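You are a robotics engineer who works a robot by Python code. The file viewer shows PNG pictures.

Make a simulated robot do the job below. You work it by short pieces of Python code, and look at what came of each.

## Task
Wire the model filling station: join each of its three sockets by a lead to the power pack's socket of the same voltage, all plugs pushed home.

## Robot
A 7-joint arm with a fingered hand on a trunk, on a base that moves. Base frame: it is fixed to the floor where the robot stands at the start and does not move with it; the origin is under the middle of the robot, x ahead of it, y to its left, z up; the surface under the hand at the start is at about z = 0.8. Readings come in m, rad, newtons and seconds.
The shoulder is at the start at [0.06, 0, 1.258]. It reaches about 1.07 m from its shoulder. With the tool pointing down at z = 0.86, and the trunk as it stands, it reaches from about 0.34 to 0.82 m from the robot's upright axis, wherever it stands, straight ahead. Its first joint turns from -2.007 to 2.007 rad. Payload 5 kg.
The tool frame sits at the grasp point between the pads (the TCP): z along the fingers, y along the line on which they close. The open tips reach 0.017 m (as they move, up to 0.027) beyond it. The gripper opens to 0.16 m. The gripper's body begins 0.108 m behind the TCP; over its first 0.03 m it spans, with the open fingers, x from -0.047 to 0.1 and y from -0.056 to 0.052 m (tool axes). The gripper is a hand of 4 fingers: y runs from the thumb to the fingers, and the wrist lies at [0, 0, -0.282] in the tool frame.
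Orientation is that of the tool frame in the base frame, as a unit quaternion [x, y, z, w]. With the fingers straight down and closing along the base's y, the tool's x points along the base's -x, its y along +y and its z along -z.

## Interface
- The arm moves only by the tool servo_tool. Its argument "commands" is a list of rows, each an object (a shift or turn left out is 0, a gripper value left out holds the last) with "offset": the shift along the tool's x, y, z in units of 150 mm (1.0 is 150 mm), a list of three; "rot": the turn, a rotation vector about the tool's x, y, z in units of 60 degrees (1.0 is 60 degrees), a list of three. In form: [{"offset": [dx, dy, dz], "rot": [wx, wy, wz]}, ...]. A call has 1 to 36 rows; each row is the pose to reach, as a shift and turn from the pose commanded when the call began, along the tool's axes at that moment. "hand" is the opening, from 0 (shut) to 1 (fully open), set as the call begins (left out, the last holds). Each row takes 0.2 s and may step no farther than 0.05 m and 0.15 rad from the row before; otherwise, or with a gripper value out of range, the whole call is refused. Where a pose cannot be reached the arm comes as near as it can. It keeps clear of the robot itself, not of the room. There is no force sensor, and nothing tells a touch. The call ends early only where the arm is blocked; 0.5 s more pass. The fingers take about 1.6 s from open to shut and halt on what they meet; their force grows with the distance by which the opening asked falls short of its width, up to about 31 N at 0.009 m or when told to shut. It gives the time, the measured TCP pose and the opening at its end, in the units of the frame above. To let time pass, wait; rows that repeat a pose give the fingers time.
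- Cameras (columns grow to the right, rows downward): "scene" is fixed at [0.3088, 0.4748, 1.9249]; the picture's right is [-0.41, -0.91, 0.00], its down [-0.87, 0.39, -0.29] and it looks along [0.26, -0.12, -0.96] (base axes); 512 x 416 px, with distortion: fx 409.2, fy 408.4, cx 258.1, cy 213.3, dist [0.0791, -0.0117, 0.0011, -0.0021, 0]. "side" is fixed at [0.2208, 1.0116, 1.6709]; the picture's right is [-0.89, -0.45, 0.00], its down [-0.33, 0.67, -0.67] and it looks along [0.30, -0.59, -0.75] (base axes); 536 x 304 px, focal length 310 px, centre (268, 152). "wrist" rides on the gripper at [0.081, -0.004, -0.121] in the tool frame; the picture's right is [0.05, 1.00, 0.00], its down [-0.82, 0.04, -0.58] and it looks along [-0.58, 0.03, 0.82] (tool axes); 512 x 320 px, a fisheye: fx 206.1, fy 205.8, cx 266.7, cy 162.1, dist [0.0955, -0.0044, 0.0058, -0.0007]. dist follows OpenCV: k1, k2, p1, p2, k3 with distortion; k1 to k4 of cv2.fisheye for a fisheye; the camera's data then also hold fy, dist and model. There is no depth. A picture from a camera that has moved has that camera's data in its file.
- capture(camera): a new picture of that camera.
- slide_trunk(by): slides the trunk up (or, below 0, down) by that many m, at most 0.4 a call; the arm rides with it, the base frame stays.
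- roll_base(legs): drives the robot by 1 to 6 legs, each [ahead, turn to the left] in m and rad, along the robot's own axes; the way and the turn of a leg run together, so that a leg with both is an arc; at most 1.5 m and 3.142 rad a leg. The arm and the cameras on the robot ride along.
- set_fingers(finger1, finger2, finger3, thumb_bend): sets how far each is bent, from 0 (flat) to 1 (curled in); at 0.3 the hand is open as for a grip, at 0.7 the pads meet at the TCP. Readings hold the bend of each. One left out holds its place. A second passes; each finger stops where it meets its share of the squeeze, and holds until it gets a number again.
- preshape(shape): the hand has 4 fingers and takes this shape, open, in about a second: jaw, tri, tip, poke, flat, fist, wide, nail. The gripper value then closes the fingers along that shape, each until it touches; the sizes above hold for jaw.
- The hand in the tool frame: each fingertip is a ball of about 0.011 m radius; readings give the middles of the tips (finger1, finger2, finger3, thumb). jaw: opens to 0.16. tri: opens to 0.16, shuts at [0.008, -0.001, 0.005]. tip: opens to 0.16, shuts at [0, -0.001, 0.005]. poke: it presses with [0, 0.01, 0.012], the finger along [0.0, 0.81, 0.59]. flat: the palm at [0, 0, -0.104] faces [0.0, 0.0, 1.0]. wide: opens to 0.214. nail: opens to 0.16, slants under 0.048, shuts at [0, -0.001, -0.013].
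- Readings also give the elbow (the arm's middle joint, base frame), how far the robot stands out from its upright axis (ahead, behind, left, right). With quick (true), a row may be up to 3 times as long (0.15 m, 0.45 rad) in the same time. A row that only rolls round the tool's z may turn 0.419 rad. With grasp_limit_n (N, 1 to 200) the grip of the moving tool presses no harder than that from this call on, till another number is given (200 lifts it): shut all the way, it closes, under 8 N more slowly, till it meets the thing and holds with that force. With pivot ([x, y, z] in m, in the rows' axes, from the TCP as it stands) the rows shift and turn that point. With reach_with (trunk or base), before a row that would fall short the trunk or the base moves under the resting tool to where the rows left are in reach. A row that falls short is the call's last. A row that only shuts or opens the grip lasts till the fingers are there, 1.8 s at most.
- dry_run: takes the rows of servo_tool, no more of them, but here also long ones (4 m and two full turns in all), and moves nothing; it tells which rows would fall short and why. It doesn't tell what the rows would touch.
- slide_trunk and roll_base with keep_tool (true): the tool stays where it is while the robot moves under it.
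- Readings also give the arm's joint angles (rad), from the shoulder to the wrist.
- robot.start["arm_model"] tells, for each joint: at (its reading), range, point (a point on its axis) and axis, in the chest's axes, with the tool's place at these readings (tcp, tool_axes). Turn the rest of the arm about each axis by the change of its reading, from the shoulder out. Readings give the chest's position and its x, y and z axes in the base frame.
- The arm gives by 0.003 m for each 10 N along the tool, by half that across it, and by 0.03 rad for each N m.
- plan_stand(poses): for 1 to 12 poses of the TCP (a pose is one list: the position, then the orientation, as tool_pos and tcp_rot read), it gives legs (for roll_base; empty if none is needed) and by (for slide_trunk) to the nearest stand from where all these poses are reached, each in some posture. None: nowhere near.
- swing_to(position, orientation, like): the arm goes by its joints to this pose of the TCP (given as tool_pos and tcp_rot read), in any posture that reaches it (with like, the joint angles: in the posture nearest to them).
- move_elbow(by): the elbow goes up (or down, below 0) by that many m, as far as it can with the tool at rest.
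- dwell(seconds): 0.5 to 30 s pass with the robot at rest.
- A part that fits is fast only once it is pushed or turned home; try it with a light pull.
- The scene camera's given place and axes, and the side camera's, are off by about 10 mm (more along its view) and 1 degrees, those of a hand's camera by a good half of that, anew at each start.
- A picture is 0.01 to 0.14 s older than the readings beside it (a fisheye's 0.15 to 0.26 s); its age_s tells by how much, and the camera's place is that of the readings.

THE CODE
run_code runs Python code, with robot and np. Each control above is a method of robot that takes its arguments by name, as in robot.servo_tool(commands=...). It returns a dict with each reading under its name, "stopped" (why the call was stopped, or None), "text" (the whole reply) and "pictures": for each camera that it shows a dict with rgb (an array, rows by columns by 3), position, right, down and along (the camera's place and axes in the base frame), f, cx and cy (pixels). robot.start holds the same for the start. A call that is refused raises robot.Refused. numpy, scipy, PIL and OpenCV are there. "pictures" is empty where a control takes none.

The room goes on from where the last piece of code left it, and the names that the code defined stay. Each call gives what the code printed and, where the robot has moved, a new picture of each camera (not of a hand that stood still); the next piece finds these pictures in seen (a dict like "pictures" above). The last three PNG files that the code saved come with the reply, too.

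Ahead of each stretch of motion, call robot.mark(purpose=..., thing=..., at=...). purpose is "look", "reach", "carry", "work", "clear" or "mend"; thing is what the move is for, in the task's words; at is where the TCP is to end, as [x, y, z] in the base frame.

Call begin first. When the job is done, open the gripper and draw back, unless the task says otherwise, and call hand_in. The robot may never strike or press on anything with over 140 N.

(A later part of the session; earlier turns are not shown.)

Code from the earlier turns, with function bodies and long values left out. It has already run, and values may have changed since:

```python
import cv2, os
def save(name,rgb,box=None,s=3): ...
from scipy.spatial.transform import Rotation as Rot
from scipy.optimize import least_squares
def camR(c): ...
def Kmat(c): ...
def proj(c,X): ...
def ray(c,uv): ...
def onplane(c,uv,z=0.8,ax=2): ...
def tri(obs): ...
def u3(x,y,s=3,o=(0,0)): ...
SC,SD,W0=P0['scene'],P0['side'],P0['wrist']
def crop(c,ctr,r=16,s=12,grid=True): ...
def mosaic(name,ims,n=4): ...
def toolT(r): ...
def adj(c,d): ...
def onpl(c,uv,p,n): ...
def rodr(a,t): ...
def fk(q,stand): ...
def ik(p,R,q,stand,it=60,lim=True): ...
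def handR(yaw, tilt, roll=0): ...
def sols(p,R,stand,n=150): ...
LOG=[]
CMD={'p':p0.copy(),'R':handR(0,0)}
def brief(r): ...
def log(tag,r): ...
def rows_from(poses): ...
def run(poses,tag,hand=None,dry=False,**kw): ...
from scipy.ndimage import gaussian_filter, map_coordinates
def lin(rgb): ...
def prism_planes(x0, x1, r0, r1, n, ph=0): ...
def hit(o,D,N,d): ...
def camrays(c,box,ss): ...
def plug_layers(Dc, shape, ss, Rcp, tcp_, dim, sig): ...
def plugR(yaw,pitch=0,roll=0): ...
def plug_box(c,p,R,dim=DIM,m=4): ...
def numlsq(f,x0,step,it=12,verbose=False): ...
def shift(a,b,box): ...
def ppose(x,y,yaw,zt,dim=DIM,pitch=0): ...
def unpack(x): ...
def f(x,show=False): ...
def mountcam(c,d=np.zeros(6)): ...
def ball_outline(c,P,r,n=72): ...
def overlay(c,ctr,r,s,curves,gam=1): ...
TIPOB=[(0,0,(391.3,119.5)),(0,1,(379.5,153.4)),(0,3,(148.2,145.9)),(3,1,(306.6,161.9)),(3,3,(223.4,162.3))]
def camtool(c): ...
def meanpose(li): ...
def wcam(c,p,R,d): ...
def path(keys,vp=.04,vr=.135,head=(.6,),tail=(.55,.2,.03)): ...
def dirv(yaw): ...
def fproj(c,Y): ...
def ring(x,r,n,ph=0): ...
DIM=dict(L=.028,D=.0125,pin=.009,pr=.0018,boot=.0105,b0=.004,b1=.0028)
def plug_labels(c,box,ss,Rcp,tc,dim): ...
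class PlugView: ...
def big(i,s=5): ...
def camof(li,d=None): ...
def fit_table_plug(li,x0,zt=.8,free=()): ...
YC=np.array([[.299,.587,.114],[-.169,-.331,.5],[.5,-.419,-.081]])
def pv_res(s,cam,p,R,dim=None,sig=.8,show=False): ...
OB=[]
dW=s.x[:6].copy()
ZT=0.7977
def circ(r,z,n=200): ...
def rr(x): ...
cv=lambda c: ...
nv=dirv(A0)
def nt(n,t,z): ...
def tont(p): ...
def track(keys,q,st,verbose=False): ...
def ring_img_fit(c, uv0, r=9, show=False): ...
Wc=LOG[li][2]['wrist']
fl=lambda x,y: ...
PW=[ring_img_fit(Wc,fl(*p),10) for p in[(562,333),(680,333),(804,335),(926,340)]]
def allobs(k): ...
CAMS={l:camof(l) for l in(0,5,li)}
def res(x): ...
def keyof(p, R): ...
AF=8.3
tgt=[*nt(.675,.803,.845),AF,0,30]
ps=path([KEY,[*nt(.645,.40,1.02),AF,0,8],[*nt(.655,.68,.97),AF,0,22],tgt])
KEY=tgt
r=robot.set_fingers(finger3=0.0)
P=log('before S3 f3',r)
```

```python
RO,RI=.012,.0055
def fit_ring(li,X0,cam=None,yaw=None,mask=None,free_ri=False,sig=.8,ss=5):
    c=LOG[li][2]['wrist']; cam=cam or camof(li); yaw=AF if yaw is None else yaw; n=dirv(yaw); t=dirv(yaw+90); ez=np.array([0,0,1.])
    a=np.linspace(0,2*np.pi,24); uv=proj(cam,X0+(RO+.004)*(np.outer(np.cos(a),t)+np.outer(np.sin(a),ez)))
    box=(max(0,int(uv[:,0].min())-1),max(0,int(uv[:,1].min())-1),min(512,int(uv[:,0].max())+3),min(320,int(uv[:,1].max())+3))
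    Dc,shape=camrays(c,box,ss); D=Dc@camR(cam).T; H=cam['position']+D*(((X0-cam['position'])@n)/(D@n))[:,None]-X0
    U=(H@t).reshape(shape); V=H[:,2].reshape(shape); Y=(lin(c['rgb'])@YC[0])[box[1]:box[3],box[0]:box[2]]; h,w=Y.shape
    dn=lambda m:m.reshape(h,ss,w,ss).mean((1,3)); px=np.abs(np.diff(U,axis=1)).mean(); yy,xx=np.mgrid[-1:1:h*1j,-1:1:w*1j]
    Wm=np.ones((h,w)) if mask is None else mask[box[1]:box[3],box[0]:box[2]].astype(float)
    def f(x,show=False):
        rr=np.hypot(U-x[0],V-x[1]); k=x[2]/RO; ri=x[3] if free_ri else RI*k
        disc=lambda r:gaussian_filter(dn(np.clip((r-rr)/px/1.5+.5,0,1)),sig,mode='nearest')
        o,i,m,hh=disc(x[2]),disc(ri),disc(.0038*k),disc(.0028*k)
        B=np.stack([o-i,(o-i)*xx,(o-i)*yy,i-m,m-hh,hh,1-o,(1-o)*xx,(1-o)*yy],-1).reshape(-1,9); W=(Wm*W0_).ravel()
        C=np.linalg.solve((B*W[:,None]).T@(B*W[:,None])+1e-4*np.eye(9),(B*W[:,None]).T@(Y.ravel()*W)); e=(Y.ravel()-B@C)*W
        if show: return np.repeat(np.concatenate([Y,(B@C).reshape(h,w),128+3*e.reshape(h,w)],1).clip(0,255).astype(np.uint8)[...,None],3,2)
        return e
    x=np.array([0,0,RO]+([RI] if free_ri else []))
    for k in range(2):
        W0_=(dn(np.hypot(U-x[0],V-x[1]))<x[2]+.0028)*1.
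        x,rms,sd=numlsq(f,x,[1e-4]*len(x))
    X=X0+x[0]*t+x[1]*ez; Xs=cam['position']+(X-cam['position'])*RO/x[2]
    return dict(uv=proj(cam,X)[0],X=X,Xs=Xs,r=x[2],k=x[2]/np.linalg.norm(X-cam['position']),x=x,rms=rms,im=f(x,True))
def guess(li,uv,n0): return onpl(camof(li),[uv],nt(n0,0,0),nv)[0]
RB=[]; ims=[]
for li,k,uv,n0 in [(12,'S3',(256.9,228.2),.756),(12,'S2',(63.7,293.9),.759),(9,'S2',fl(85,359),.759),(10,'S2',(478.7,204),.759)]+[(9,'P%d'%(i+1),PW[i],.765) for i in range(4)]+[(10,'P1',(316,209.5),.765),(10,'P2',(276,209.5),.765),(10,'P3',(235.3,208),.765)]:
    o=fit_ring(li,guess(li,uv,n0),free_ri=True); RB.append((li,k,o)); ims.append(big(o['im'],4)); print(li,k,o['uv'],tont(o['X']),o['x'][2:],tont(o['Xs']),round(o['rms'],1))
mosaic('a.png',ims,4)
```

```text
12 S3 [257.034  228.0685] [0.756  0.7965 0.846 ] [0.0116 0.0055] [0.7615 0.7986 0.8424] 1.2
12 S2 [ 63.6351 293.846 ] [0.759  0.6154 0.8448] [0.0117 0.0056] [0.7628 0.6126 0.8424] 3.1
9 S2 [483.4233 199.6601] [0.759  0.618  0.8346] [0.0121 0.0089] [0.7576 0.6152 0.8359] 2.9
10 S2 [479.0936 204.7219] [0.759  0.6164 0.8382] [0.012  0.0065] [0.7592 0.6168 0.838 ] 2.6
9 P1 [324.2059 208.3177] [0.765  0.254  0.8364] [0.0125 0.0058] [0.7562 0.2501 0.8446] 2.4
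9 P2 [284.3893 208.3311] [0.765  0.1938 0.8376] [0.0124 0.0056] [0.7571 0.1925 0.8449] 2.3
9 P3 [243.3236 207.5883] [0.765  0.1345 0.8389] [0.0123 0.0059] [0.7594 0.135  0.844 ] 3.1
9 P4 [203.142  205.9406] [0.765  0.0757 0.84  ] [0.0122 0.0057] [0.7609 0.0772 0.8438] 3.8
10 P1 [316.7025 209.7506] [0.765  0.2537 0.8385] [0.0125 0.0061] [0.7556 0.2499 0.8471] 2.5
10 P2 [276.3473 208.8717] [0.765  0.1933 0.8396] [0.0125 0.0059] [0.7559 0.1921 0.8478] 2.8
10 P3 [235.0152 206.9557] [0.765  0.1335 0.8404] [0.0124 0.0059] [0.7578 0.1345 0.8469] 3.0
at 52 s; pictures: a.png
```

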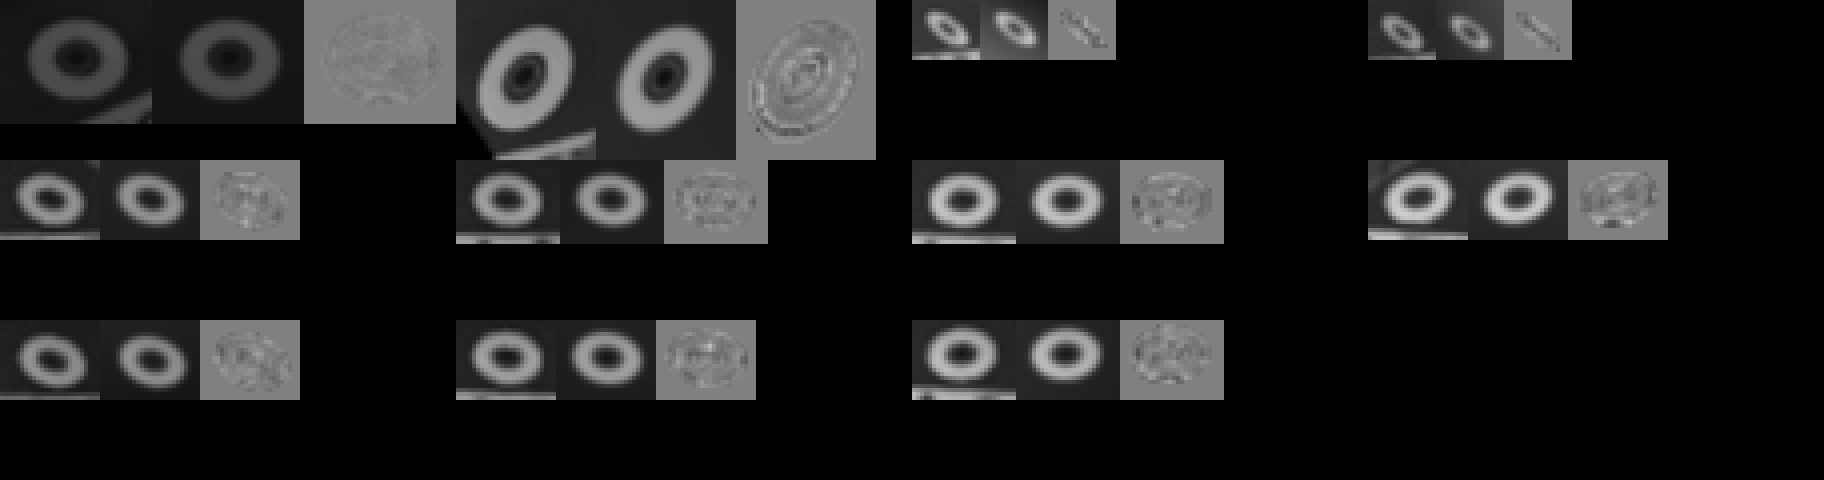

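```python
print([(i,l[0]) for i,l in enumerate(LOG)])
EDGE=[(9,'P',fl(640,388)),(9,'P',fl(740,387)),(9,'P',fl(860,389)),(12,'S',fl(700,393)),(12,'S',fl(800,357)),(12,'S',fl(950,303)),(12,'S',fl(1250,211)),(12,'S',fl(1380,174))]
def bundle(verbose=True):
    global dW,ZT,SOCK,RO,CAMS,FY,POSE
    lis=sorted(set([o[0] for o in OB]+[o[0] for o in RB])); pk=sorted(set(o[1] for o in OB))
    P0_=np.array([onplane(camof([o for o in OB if o[1]==k][-1][0]),[[o for o in OB if o[1]==k][-1][2]],ZT+.0063)[0,:2] for k in pk])
    MP={l:meanpose(l) for l in lis}
    def un(x):
        S={}; zs,zp=x[6]+x[8],x[6]+x[9]
        for i,k in enumerate(('S1','S2','S3')): S[k]=nt(x[10],.61,zs)+dirv(x[11]+90)*(x[12]+(i-1)*x[13])
        for i in range(4): S['P%d'%(i+1)]=nt(x[14],.16,zp)+dirv(x[15]+90)*(x[16]+(1.5-i)*x[17])
        e=x[18+2*len(pk):].reshape(-1,6)
        poses={l:(MP[l][0]+e[j,:3],Rot.from_rotvec(e[j,3:]).as_matrix()@MP[l][1]) for j,l in enumerate(lis)}
        return S,{l:wcam(W0,*poses[l],x[:6]) for l in lis},e,poses
    def res(x):
        S,cams,e,_=un(x); r=list((e/np.array([.0006]*3+[.0015]*3)).ravel())
        for li,k,uv in OB:
            i=pk.index(k); r+=list((proj(cams[li],np.r_[x[18+2*i:20+2*i],x[6]+.0063])[0]-uv)/(.7 if k[0]=='w' else .35))
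        for li,k,o in RB:
            r+=list((proj(cams[li],S[k])[0]-o['uv'])/.2)
            if o['k']: r.append((x[7]/np.linalg.norm(S[k]-cams[li]['position'])/o['k']-1)/max(.006,.0005/o['k']))
        for li,k,uv in EDGE:
            P=onplane(cams[li],[uv],x[6])[0]; r.append((P-S[k+'2'])@dirv(x[11] if k=='S' else x[15])/.003)
        m=mountcam(W0,x[:6])
        for li,i,uv in TIPOB: r+=list((proj(m,LOG[li][1]['fingertips'][i])[0]-uv)/1.0)
        r+=[(x[8]-x[9])/.004,(x[11]-x[15])/1.,(x[13]-.191)/.003]
        return np.r_[r,x[:6]/np.array([.004]*3+[.007]*3)]
    x0=np.r_[dW,ZT,RO,.042,.042,.76,8,0,.19,.765,8,0,.06,P0_.ravel(),np.zeros(6*len(lis))]
    sc=np.full(len(x0),1e-3); sc[[11,15]]=.3
    s=least_squares(res,x0,x_scale=sc,loss='soft_l1',f_scale=1.5); sd=np.sqrt(np.diag(np.linalg.inv(s.jac.T@s.jac)))
    if verbose: print('cost',s.cost,len(s.fun),'max',np.abs(s.fun).max()); print(s.x[:18]); print(sd[:18])
    SOCK,CAMS,e,POSE=un(s.x); dW=s.x[:6].copy(); ZT=s.x[6]; RO=s.x[7]; FY={'S':s.x[11],'P':s.x[15]}
    if verbose:
        for k,v in SOCK.items(): print(k,v,tont(v))
    return s
RB=[o for o in RB if o[0]!=10]
s=bundle(); print(s.fun.round(1))
def finger_mask(li,grow=.0012):
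    m=np.ones((320,512),np.uint8); Wm=mountcam(W0,dW); F=np.array(LOG[li][1]['fingertips'])
    for i,rad,sg in((1,.011,1),(3,.013,-1)):
        P=F[i].copy(); P[0]=0
        cv2.fillConvexPoly(m,cv2.convexHull(np.r_[ball_outline(Wm,P,rad+grow),ball_outline(Wm,P+[0,sg*.02,-.004],rad+grow)].round().astype(np.int32)),0)
    return m
def held_pose(x):
    # x: pin-side face middle (x,y,z) in the tool frame, yaw about tool z, pitch (deg, + = pin toward +z)
    R=Rot.from_euler('ZY',[x[3],x[4]],degrees=True).as_matrix()@np.diag([-1.,1,-1]); return np.array(x[:3]),R
def fit_held(li,x0,sx=None,mask=None,sig=.8,vmax=None):
    c=LOG[li][2]['wrist']; Wm=mountcam(W0,dW); m=finger_mask(li) if mask is None else mask
    b=list(plug_box(Wm,*held_pose(x0),DIM,3))
    if vmax: b[3]=min(b[3],vmax)
    v=PlugView(c,b,mask=m); sx=np.array(sx if sx is not None else [.0005,.01,.01,20,20])
    f=lambda x:np.r_[v.res(Wm,*held_pose(x),DIM,sig),(x-x0)/sx*15]
    x,rms,sd=numlsq(f,x0,[2e-4]*3+[.6,.8]); return x,rms,sd,v.res(Wm,*held_pose(x),DIM,sig,True)
DIM.update(L=.028,D=.0127,pin=.009,pr=.0027,boot=.011,b0=.0038,b1=.0028)
p,R=meanpose(7); print('plug before the pinch, tool frame',R.T@(np.r_[s.x[18+2*2:20+2*2],ZT+.0063]+dirv(-168)*.014-p))
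ims=[]
for li in(6,8,9,10,12):
    x,rms,sd,im=fit_held(li,np.array([-.021,-.001,-.005,0,0])); print(li,x,round(rms,1),sd); ims.append(big(im,6))
mosaic('a.png',ims,3)
```

```text
[(0, 'start'), (1, 'nail'), (2, 'above yR'), (3, 'above yR rest'), (4, 'low over yR'), (5, 'low over yR rest'), (6, 'down yR'), (7, 'shut yR'), (8, 'lift yR'), (9, 'carry mid'), (10, 'base moved'), (11, 'before S3'), (12, 'before S3 f3')]
cost 11.777253151656673 96 max 2.450046429794341
[ 0.0004  0.0035  0.0003  0.0037 -0.0059  0.0109  0.7991  0.0123  0.0402  0.04    0.763   7.0858 -0.0013  0.1901  0.7651  7.9031  0.0018  0.0593]
[0.0006 0.0008 0.0008 0.004  0.0029 0.0024 0.0016 0.0001 0.001  0.0014 0.0012 0.2329 0.0013 0.0013 0.0018 0.2415 0.0008 0.0005]
S1 [0.6993 0.5156 0.8393] [0.7613 0.4186 0.8393]
S2 [0.6758 0.7042 0.8393] [0.763  0.6087 0.8393]
S3 [0.6524 0.8928 0.8393] [0.7647 0.7987 0.8393]
P1 [0.7247 0.3497 0.8391] [0.7646 0.2508 0.8391]
P2 [0.7329 0.2909 0.8391] [0.7649 0.1914 0.8391]
P3 [0.741  0.2322 0.8391] [0.7652 0.1321 0.8391]
P4 [0.7492 0.1734 0.8391] [0.7656 0.0728 0.8391]
[-0.2 -0.1 -0.2 -0.1  0.1 -0.1  0.6  0.3 -0.3  0.  -0.1 -0.1 -0.4 -0.2  0.8  0.3  0.1  0.1  0.5 -0.   0.2  0.5 -0.1 -0.7 -0.5  0.  -0.5  0.2  0.1 -0.2  0.2
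 -0.5 -0.1  0.1 -0.7  0.2 -0.1 -0.3  0.1 -0.1 -0.  -0.1  0.2  0.  -0.1  0.1 -0.5  0.5 -0.  -0.1  0.2 -0.  -0.1  0.4 -0.   0.5  1.5 -0.1 -0.  -0.5  0.2  0.2
 -0.6  0.  -0.1 -0.2 -0.1  0.  -0.1  0.1  0.7  1.  -0.3 -0.2  0.3  0.1  0.1  0.  -2.5 -0.3 -1.2  1.   1.4 -0.1  0.6  0.1  1.2  0.  -0.8 -0.3  0.1  0.9  0.1
  0.5 -0.8  1.6]
plug before the pinch, tool frame [-0.02   -0.0003 -0.0064]
6 [-0.0201  0.     -0.0048  0.3052  0.0848] 4.7 [0.0001 0.     0.0001 0.045  0.1244]
8 [-0.0193 -0.0016 -0.0061  1.1484  0.777 ] 5.6 [0.0001 0.     0.0001 0.0482 0.1546]
9 [-0.0203 -0.0024 -0.0054  4.2008 -3.9001] 4.7 [0.0001 0.     0.0001 0.0586 0.1912]
10 [-0.0205 -0.0021 -0.0037  3.1346 -2.7859] 5.0 [0.0001 0.     0.0001 0.065  0.2068]
12 [-0.0206 -0.0007 -0.0028 -0.6299 -0.3801] 2.8 [0.0001 0.     0.0001 0.049  0.1262]
at 52 s; pictures: a.png
```

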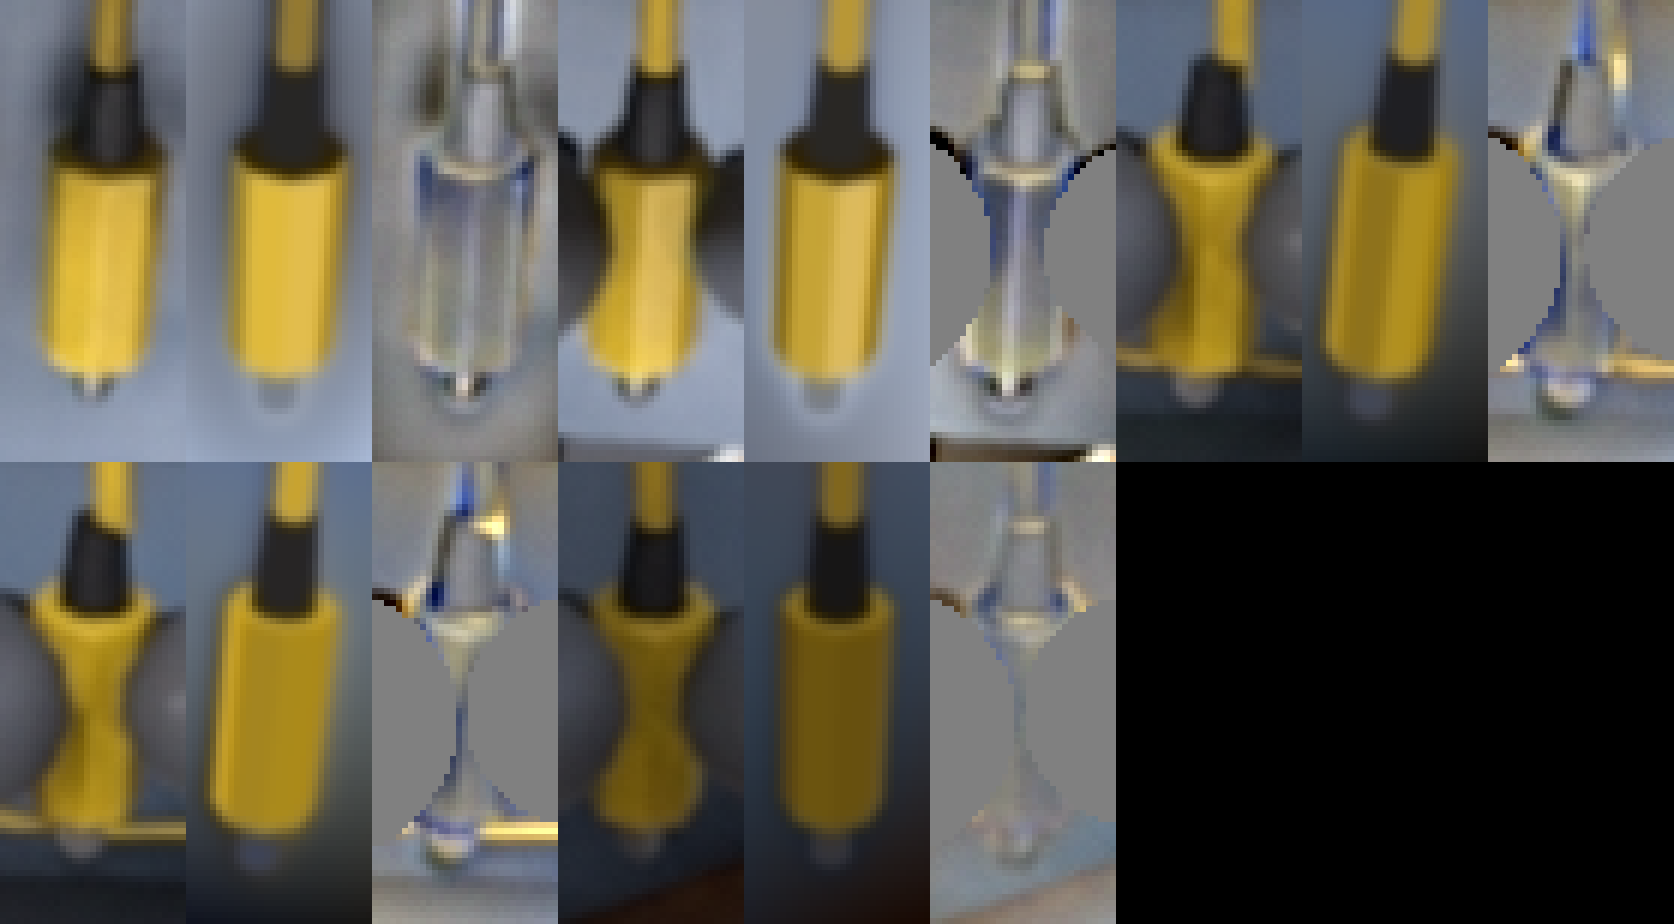

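```python
def aim(S,held,gap,roll,yaw):
    # TCP pose that puts the barrel's front face `gap` before socket S, on its axis
    d=dirv(yaw); R=handR(yaw,0,roll); f,Rp=held_pose(held); a=R@Rp[:,0]
    ax=np.cross(a,d); R=Rot.from_rotvec(ax/max(np.linalg.norm(ax),1e-9)*np.arcsin(min(1,np.linalg.norm(ax)))).as_matrix()@R
    return S-gap*d-R@f,R
def to_cmd(p,R,li):
    pt,Rt=POSE[li] if li in POSE else meanpose(li)
    return keyof(p-(pt-CMD['p']),(CMD['R']@Rt.T)@R)
HELD=np.array([-.0203,-.0007,-.0032,-.3,0]); AF=7.4
tgt=to_cmd(*aim(SOCK['S3'],HELD,.0135,30,AF),12); print(tgt,KEY)
robot.mark(purpose='carry',thing='yellow plug to the WORKSHOP 9 V socket',at=[float(v) for v in tgt[:3]])
r=run(path([KEY,tgt],vp=.016,tail=(.5,.15,.02)),'at S3'); KEY=tgt; print(r['bend'])
li=len(LOG)-1; P=LOG[li][2]
def show_aim(li,S,held,name='a.png',gam=.6):
    cam=CAMS.get(li) or camof(li); Wm=mountcam(W0,dW); f,Rp=held_pose(held); n=dirv(AF); t=dirv(AF+90); a=np.linspace(0,2*np.pi,48)
    cv=[(proj(cam,S+r_*(np.outer(np.cos(a),t)+np.outer(np.sin(a),[0,0,1]))),(255,0,0)) for r_ in(RO,.003)]
    cv+=[(proj(Wm,f+ring(x_,r_,24)@Rp.T),(0,255,0)) for x_,r_ in((0,.00635),(.009,.0027),(-.028,.00635))]
    c=LOG[li][2]['wrist']; mosaic(name,[overlay(c,(265,175),40,9,[],gam),overlay(c,(265,175),40,9,cv,gam)],2)
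show_aim(li,SOCK['S3'],HELD)
```

```text
[np.float64(0.6196706814479965), np.float64(0.8921318478565557), np.float64(0.8368168522781392), np.float64(7.125614490007081), np.float64(-0.3093342819500785), np.float64(29.796234880808385)] [np.float64(0.5628686082933214), np.float64(0.8852191422455457), np.float64(0.845), 8.3, 0, 30]
{'stopped': None, 'clock': 53.8, 'tool_pos': [0.6194, 0.892, 0.8376], 'tcp_rot': [-0.061, 0.964, 0.259, -0.017], 'gripper_width': 0.1109, 'joint angles': [-0.185, 1.428, 0.22, 0.77, 0.147, 0.843, -1.55], 'fingertips': [[0.0302, 0.105, -0.0004], [-0.0001, 0.0118, -0.0117], [-0.0301, 0.1152, -0.0079], [0.0007, -0.0163, -0.0152]], 'robot x, y, heading': [0.0242, 0.2569, 0.43]}
err mm [-0.2707 -0.1318  0.7831] deg [ 0.3081 -0.1633 -0.0206]
[0.17, 0.74, 0.1, 0.86]
at 54 s; pictures: scene, wrist, side, a.png
```

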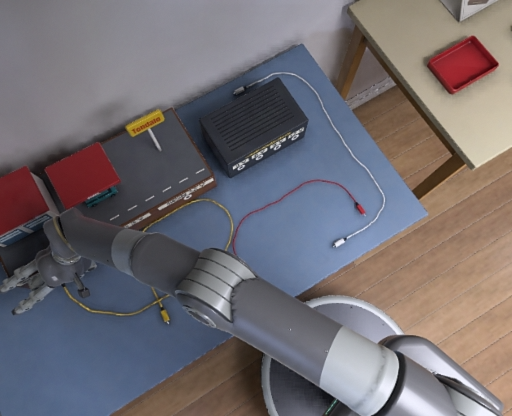

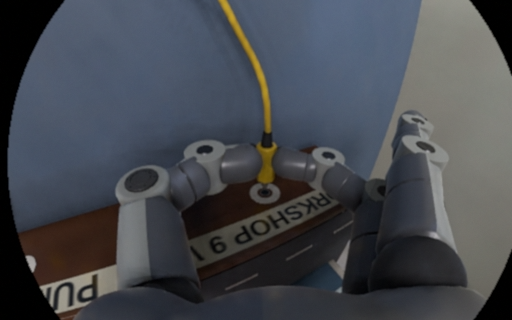

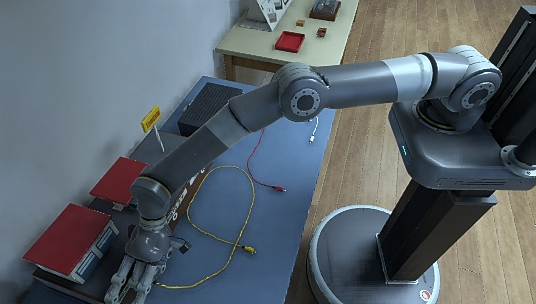

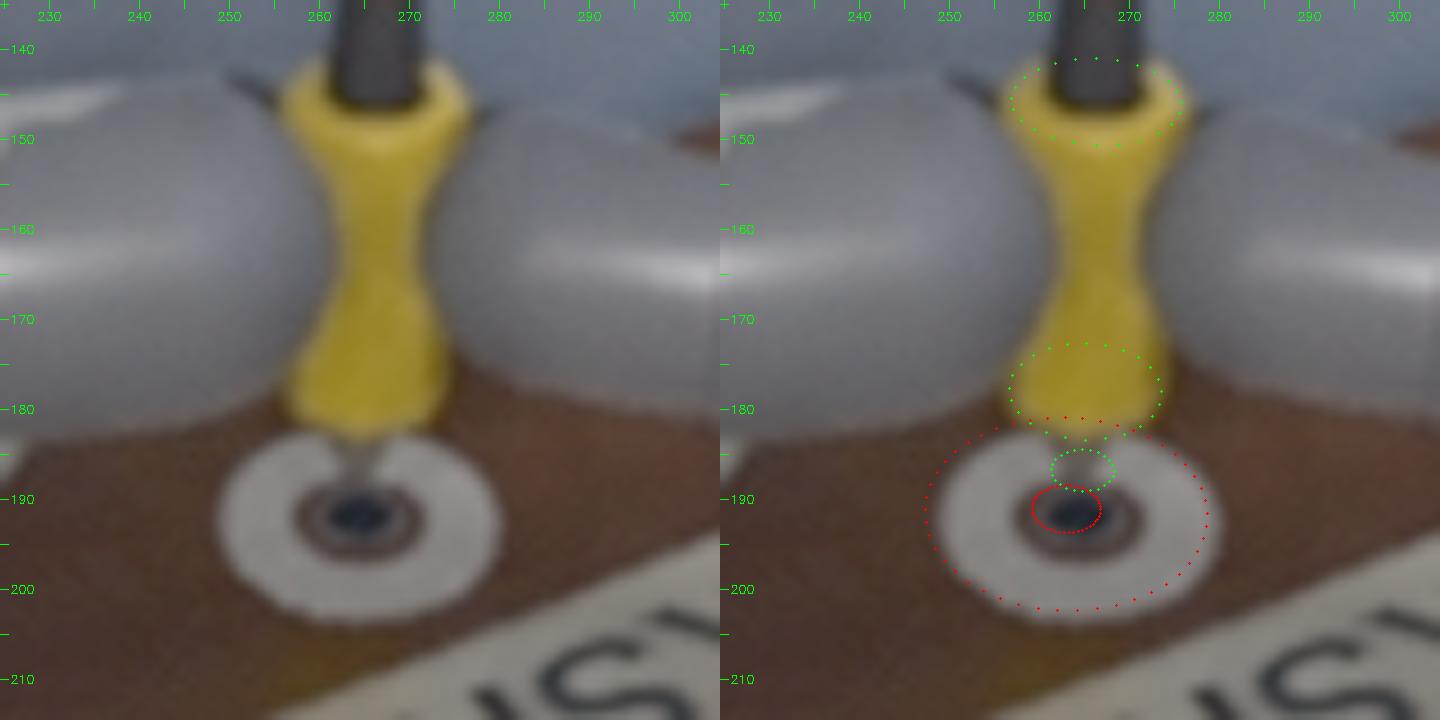

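```python
def plug_mask(held,grow=.0012):
    m=np.ones((320,512),np.uint8); Wm=mountcam(W0,dW); f,Rp=held_pose(held)
    for x0,x1,r_ in((-.028,grow,.0064),(0,.009+grow,.0027)):
        cv2.fillConvexPoly(m,cv2.convexHull(proj(Wm,f+np.r_[ring(x0,r_+grow,16),ring(x1,r_+grow,16)]@Rp.T).round().astype(np.int32)),0)
    return m
RI=.0058
def see_ring(li,k,held,add=True):
    o=fit_ring(li,SOCK[k],yaw=FY[k[0]],mask=plug_mask(held)*finger_mask(li))
    print(k,o['uv'],tont(o['X']),o['r'],tont(o['Xs']),round(o['rms'],1))
    if add: RB[:]=[q for q in RB if (q[0],q[1])!=(li,k)]+[(li,k,o)]
    return o
def misalign(li,k,held):
    p,R=POSE[li]; f,Rp=held_pose(held); d=dirv(FY[k[0]]); F=np.stack([d,np.cross([0,0,1],d),[0,0,1]])
    e=F@(p+R@f-SOCK[k]); t=F@(p+R@(f+.009*Rp[:,0])-SOCK[k]); print('front face rel. socket (ahead,left,up) mm',e*1e3,'pin tip',t*1e3,'axis deg',np.degrees(F@R@Rp[:,0])[1:]); return e,t
o=see_ring(li,'S3',HELD); s=bundle(); misalign(li,'S3',HELD)
def hmask(li,vmax=320):
    m=finger_mask(li); m[:135]=0; m[vmax:]=0; return m
for l in(6,12,li):
    x,rms,sd,im=fit_held(l,HELD,mask=hmask(l,181 if l==li else 320)); print(l,x,round(rms,1))
mosaic('b.png',[big(o['im'],6),big(im,6)],2)
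```

```text
S3 [264.4484 192.1379] [0.7647 0.7991 0.8409] 0.01210143800394304 [0.7665 0.8001 0.8392] 1.9
cost 13.360027024869098 105 max 2.4341491612826758
[ 0.0004  0.0033  0.0002  0.0031 -0.0056  0.0114  0.7991  0.0123  0.0402  0.0401  0.7635  6.9581 -0.0011  0.1905  0.7651  7.8493  0.0017  0.0593]
[0.0006 0.0008 0.0008 0.0039 0.0028 0.0023 0.0015 0.0001 0.001  0.0014 0.0012 0.2157 0.0012 0.0013 0.0018 0.2375 0.0008 0.0005]
S1 [0.6993 0.5154 0.8393] [0.7613 0.4184 0.8393]
S2 [0.6762 0.7045 0.8393] [0.7635 0.6089 0.8393]
S3 [0.6532 0.8936 0.8393] [0.7656 0.7994 0.8393]
P1 [0.7249 0.3496 0.8392] [0.7647 0.2506 0.8392]
P2 [0.733  0.2908 0.8392] [0.765  0.1913 0.8392]
P3 [0.7411 0.2321 0.8392] [0.7652 0.132  0.8392]
P4 [0.7492 0.1733 0.8392] [0.7655 0.0727 0.8392]
front face rel. socket (ahead,left,up) mm [-13.9882   0.4186  -0.5634] pin tip [-4.9888  0.5151 -0.5492] axis deg [0.6144 0.0901]
6 [-0.0203 -0.0001 -0.0046  0.7569 -0.1447] 3.9
12 [-0.0192 -0.001  -0.0042  0.2242 -0.1632] 2.4
13 [-0.0195 -0.0012 -0.0035  0.3129  0.4592] 1.9
at 54 s; pictures: b.png
```

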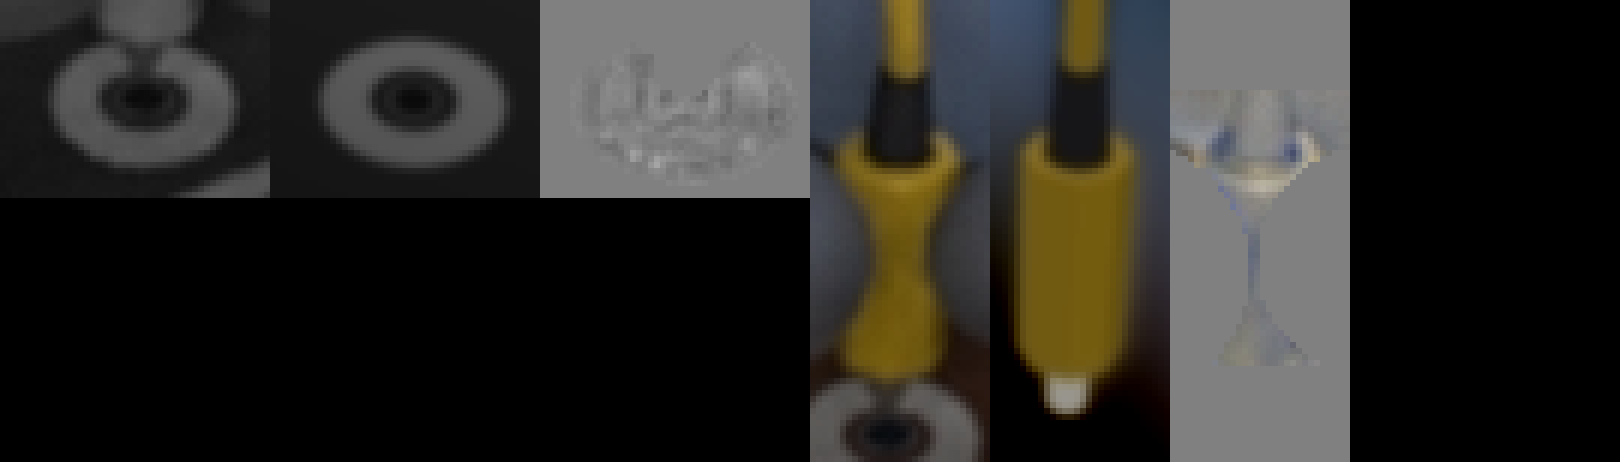

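```python
HELD=np.array([-.0198,-.0009,-.0035,0,0]); AF=7.1
tgt=to_cmd(*aim(SOCK['S3'],HELD,.003,30,AF),li); print(np.array(tgt)-KEY)
robot.mark(purpose='work',thing='yellow plug into the WORKSHOP 9 V socket',at=[float(v) for v in tgt[:3]])
r=run(path([KEY,tgt],vp=.003,head=(),tail=(.5,.1)),'in S3 a'); KEY=tgt
li=len(LOG)-1; show_aim(li,SOCK['S3'],HELD)
```

```text
[ 0.0114  0.0014  0.0004 -0.1776  0.0701 -0.0154]
{'stopped': None, 'clock': 55.2, 'tool_pos': [0.6282, 0.8939, 0.8371], 'tcp_rot': [-0.058, 0.964, 0.258, -0.018], 'gripper_width': 0.1109, 'joint angles': [-0.19, 1.464, 0.208, 0.691, 0.129, 0.895, -1.546], 'fingertips': [[0.0302, 0.105, -0.0004], [-0.0002, 0.0137, -0.0124], [-0.0301, 0.1152, -0.0079], [0.0007, -0.0163, -0.0152]], 'robot x, y, heading': [0.0242, 0.2569, 0.43]}
err mm [-2.8871  0.4019 -0.0986] deg [ 0.1924  0.0903 -0.1081]
at 55 s; pictures: scene, wrist, side, a.png
```

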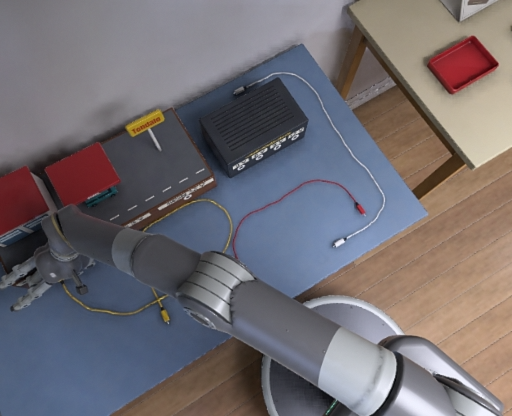

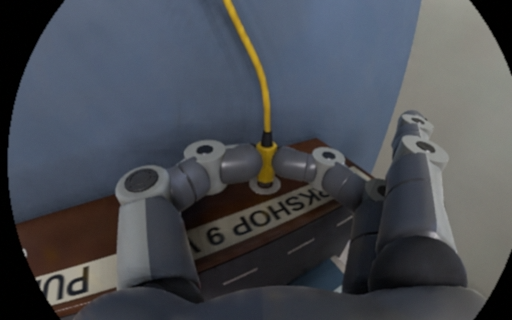

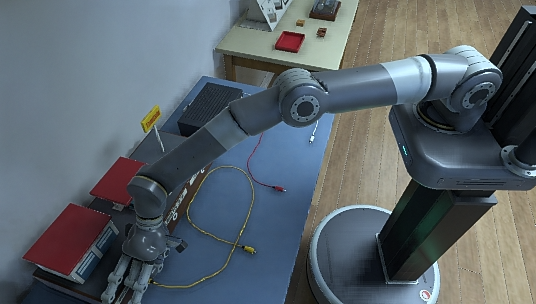

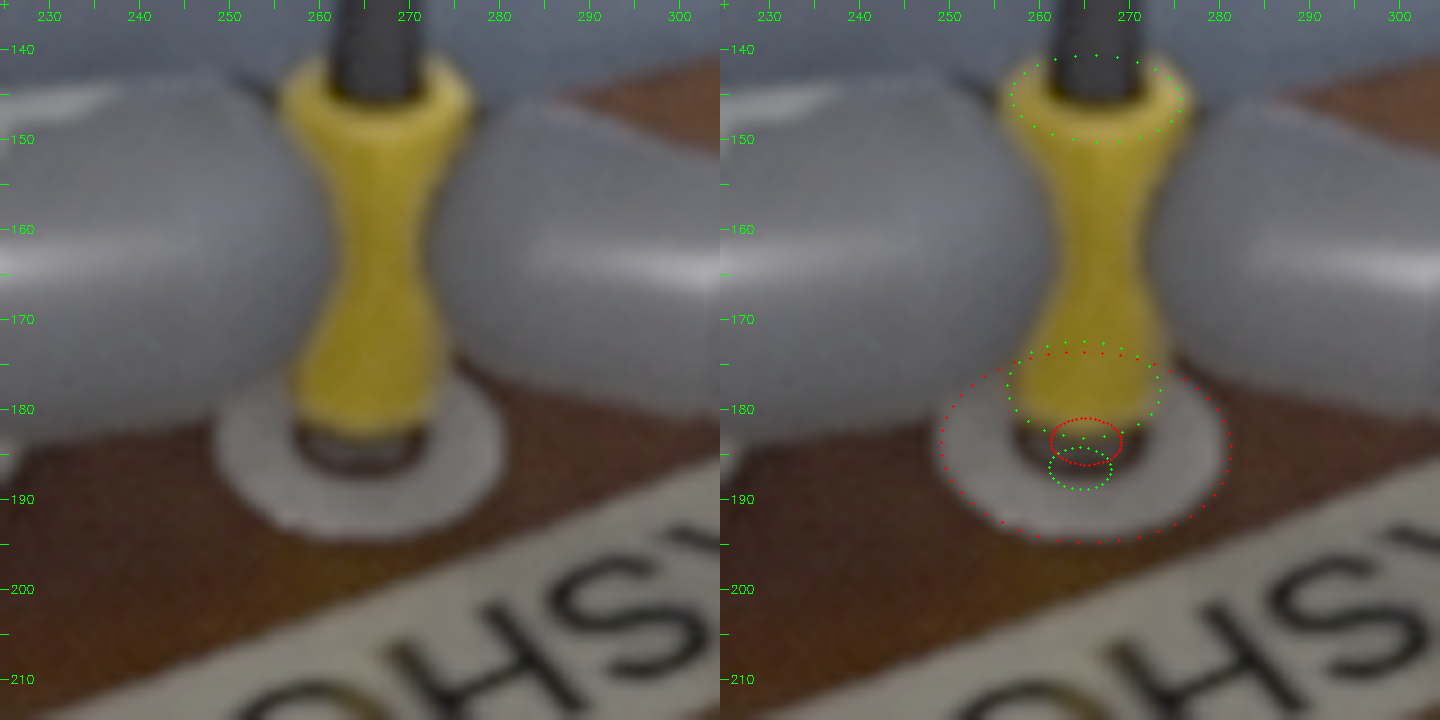

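```python
o=see_ring(li,'S3',HELD); s=bundle(False); misalign(li,'S3',HELD)
for l in(13,14):
    print(l,'pose - cmd', (POSE[l][0]-SOCK['S3'])*1e3, tont(meanpose(l)[0]-SOCK['S3'])*1e3, keyof(*POSE[l])[3:], LOG[l][1]['joint angles'])
    x,rms,sd,im=fit_held(l,HELD,mask=hmask(l,178)); print(l,x,round(rms,1))
a,b=LOG[13][2]['wrist'],LOG[14][2]['wrist']
for nm,bx in[('rear',(256,136,278,152)),('thumb',(190,140,215,160)),('finger',(315,146,345,170)),('boot',(258,124,274,140))]: print(nm,shift(a,b,bx))
mosaic('a.png',[overlay(a,(265,183),16,22,[],.55),overlay(b,(265,183),16,22,[],.55)],2)
```

```text
S3 [264.5426 183.1637] [0.7656 0.7991 0.8387] 0.012237617564991692 [0.7661 0.7994 0.8382] 1.8
front face rel. socket (ahead,left,up) mm [-5.4892  0.098   0.0596] pin tip [3.5107 0.1033 0.0178] axis deg [ 0.0338 -0.266 ]
13 pose - cmd [-34.4085  -1.7255  -2.8741] [-33.9534   3.3249  -2.3433] [np.float64(7.2762377728598615), np.float64(-0.07140538577456557), np.float64(30.01491799935091)] [-0.185, 1.428, 0.22, 0.77, 0.147, 0.843, -1.55]
13 [-0.0191  0.0013 -0.0049 -4.4201 -1.2059] 1.8
14 pose - cmd [-25.4326  -0.4759  -2.4319] [-25.2808   2.7556  -2.8186] [np.float64(6.8493162871299145), np.float64(-0.30698079979100973), np.float64(29.94505858840607)] [-0.19, 1.464, 0.208, 0.691, 0.129, 0.895, -1.546]
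14 [-0.0184 -0.0006 -0.0066 -0.6205 -2.4137] 2.1
rear [ 0.12 -0.61]
thumb [0.02 0.03]
finger [0.15 0.02]
boot [-0.47 -0.27]
at 55 s; pictures: a.png
```

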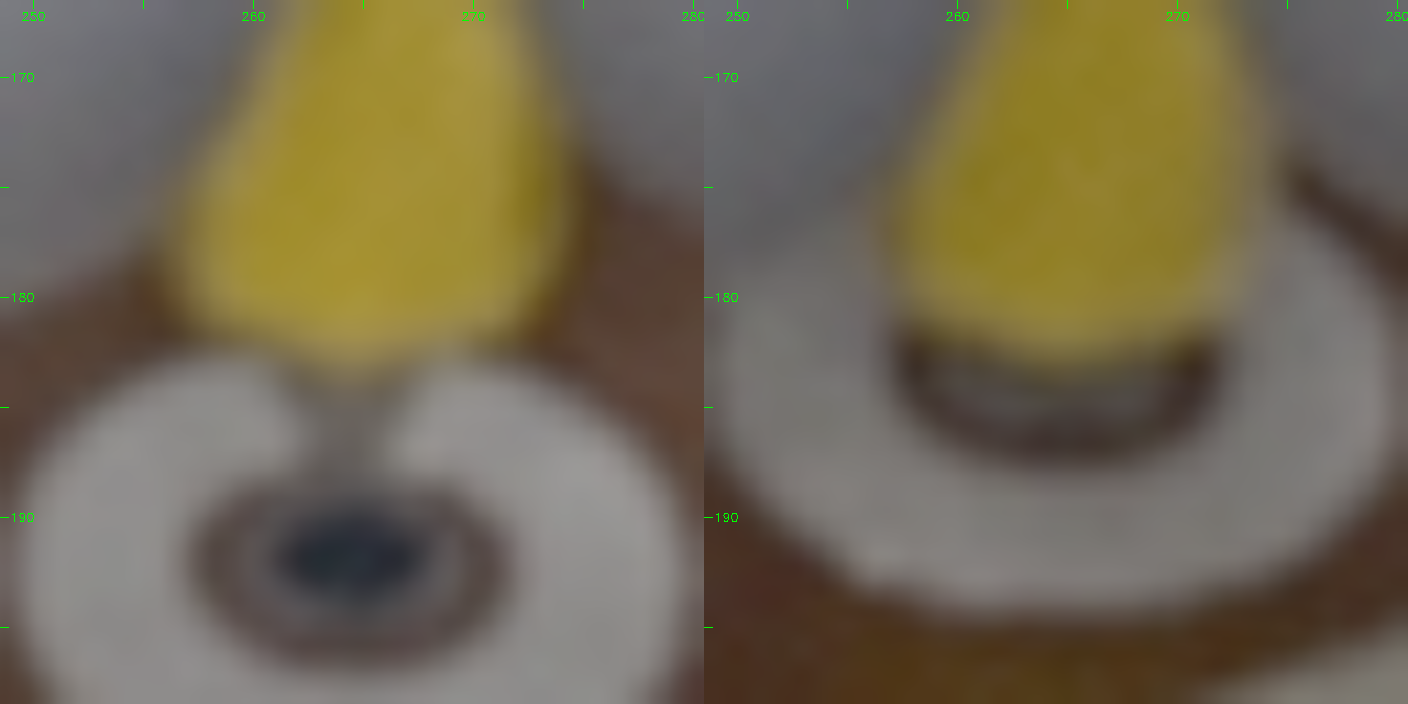

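```python
tgt=list(np.r_[np.array(KEY[:3])+dirv(7.0)*.0065,KEY[3:]])
r=run(path([KEY,tgt],vp=.002,head=(),tail=(.5,.1)),'in S3 b',grasp_limit_n=20); KEY=tgt
li=len(LOG)-1; show_aim(li,SOCK['S3'],HELD)
o=see_ring(li,'S3',HELD); s=bundle(False); misalign(li,'S3',HELD)
b=LOG[li][2]['wrist']
for nm,bx in[('rear',(256,136,278,152)),('thumb',(190,140,215,160)),('finger',(315,146,345,170))]: print(nm,shift(a,b,bx))
```

```text
{'stopped': None, 'clock': 56.3, 'tool_pos': [0.6338, 0.8948, 0.838], 'tcp_rot': [-0.057, 0.964, 0.258, -0.017], 'gripper_width': 0.111, 'joint angles': [-0.195, 1.494, 0.199, 0.628, 0.117, 0.934, -1.55], 'fingertips': [[0.0302, 0.105, -0.0004], [-0.0002, 0.0137, -0.0124], [-0.0301, 0.1255, -0.0164], [0.0007, -0.0163, -0.0152]], 'robot x, y, heading': [0.0242, 0.2569, 0.43]}
err mm [-3.7386  0.5097  0.8014] deg [ 0.1971  0.0091 -0.2481]
S3 [265.0144 178.399 ] [0.7657 0.7987 0.841 ] 0.011944988572078135 [0.7684 0.8003 0.8382] 0.7
front face rel. socket (ahead,left,up) mm [-0.9399 -0.2212  0.2664] pin tip [ 8.06   -0.2214  0.2297] axis deg [-0.0012 -0.2338]
rear [ 0.67 -6.45]
thumb [-0.06  0.03]
finger [0.18 0.13]
at 56 s; pictures: scene, wrist, side, a.png
```

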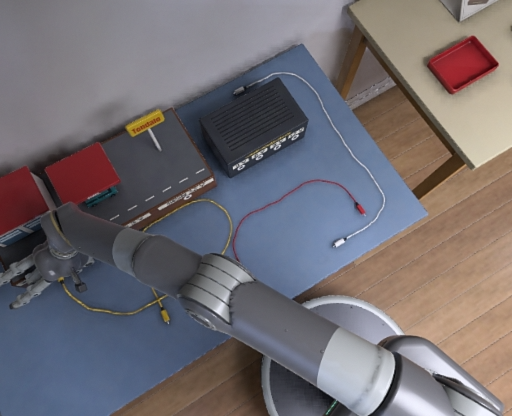

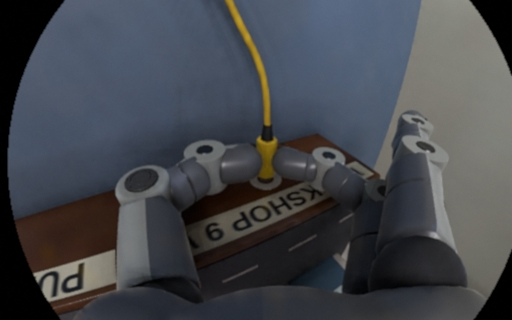

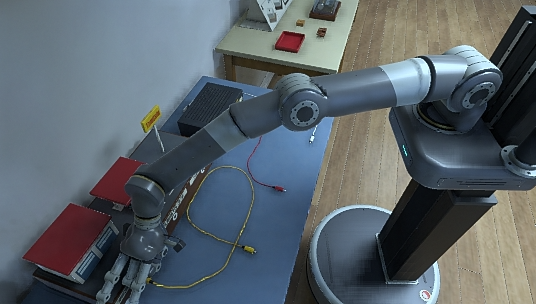

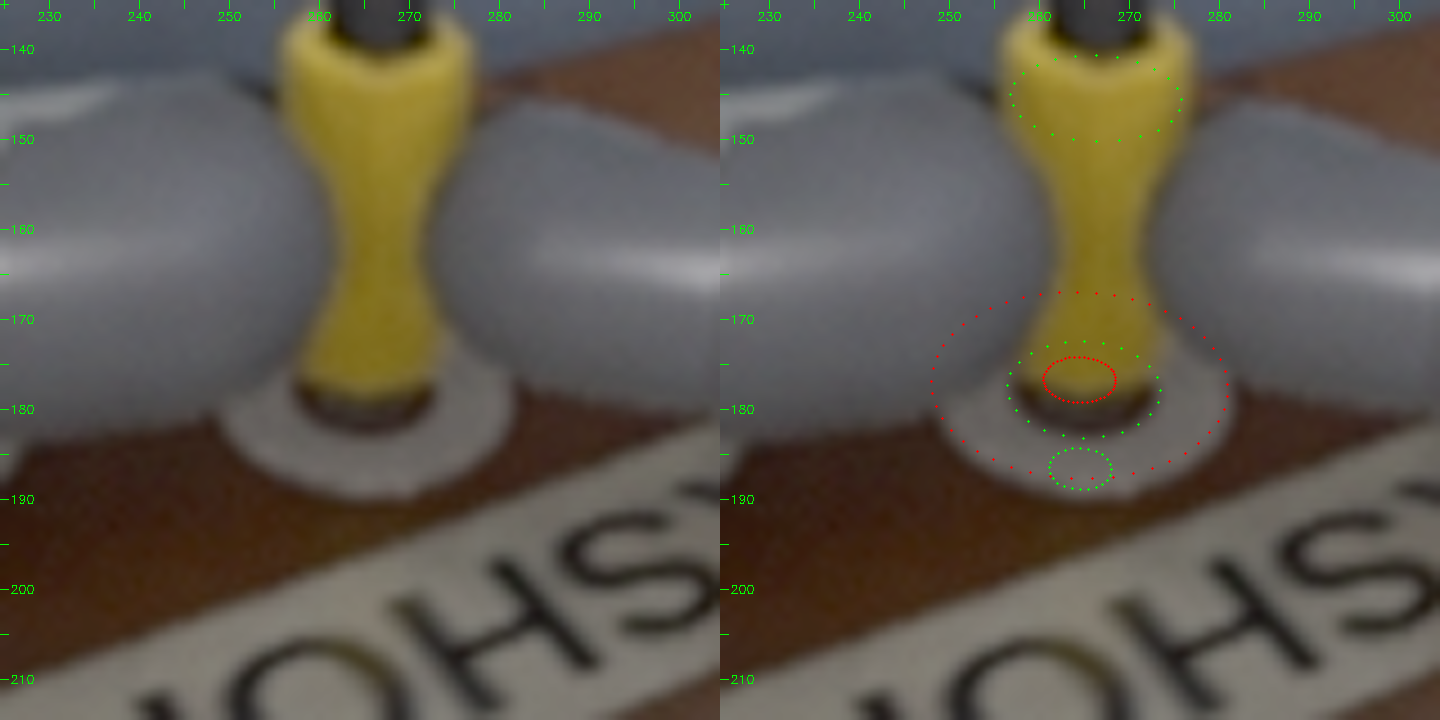

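```python
RB[:]=[q for q in RB if q[0]!=15]
tgt=list(np.r_[np.array(KEY[:3])-dirv(7.0)*.0065,KEY[3:]])
robot.mark(purpose='work',thing='light pull on the yellow plug',at=[float(v) for v in tgt[:3]])
r=run(path([KEY,tgt],vp=.002,head=(),tail=(.5,.1)),'pull S3'); KEY=tgt
li=len(LOG)-1; c=LOG[li][2]['wrist']
for nm,bx in[('rear',(256,130,278,146)),('thumb',(190,140,215,160)),('finger',(315,146,345,170)),('letters',(230,205,300,235))]: print(nm,shift(b,c,bx))
mosaic('a.png',[overlay(b,(265,165),36,10,[],.6),overlay(c,(265,165),36,10,[],.6)],2)
mosaic('b.png',[overlay(LOG[l][2]['wrist'],(370,200),45,5,[],.55) for l in(13,14,15,16)]+[overlay(LOG[l][2]['scene'],(35,275),35,6,[],.7) for l in(13,14,15,16)],4)
```

```text
{'stopped': None, 'clock': 57.6, 'tool_pos': [0.6353, 0.894, 0.8382], 'tcp_rot': [-0.059, 0.964, 0.258, -0.015], 'gripper_width': 0.1106, 'joint angles': [-0.188, 1.473, 0.206, 0.67, 0.124, 0.904, -1.552], 'fingertips': [[0.0302, 0.105, -0.0004], [-0.0002, 0.0137, -0.0124], [-0.0301, 0.1255, -0.0164], [0.0007, -0.0163, -0.0152]], 'robot x, y, heading': [0.0244, 0.2569, 0.428]}
err mm [4.2129 0.5019 1.0014] deg [ 0.2147 -0.2708 -0.0857]
rear [ 0.09 -0.99]
thumb [ 0.36 -0.06]
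finger [ 0.29 -0.08]
letters [ 1.37 -2.23]
at 58 s; pictures: scene, wrist, side, a.png, b.png
```

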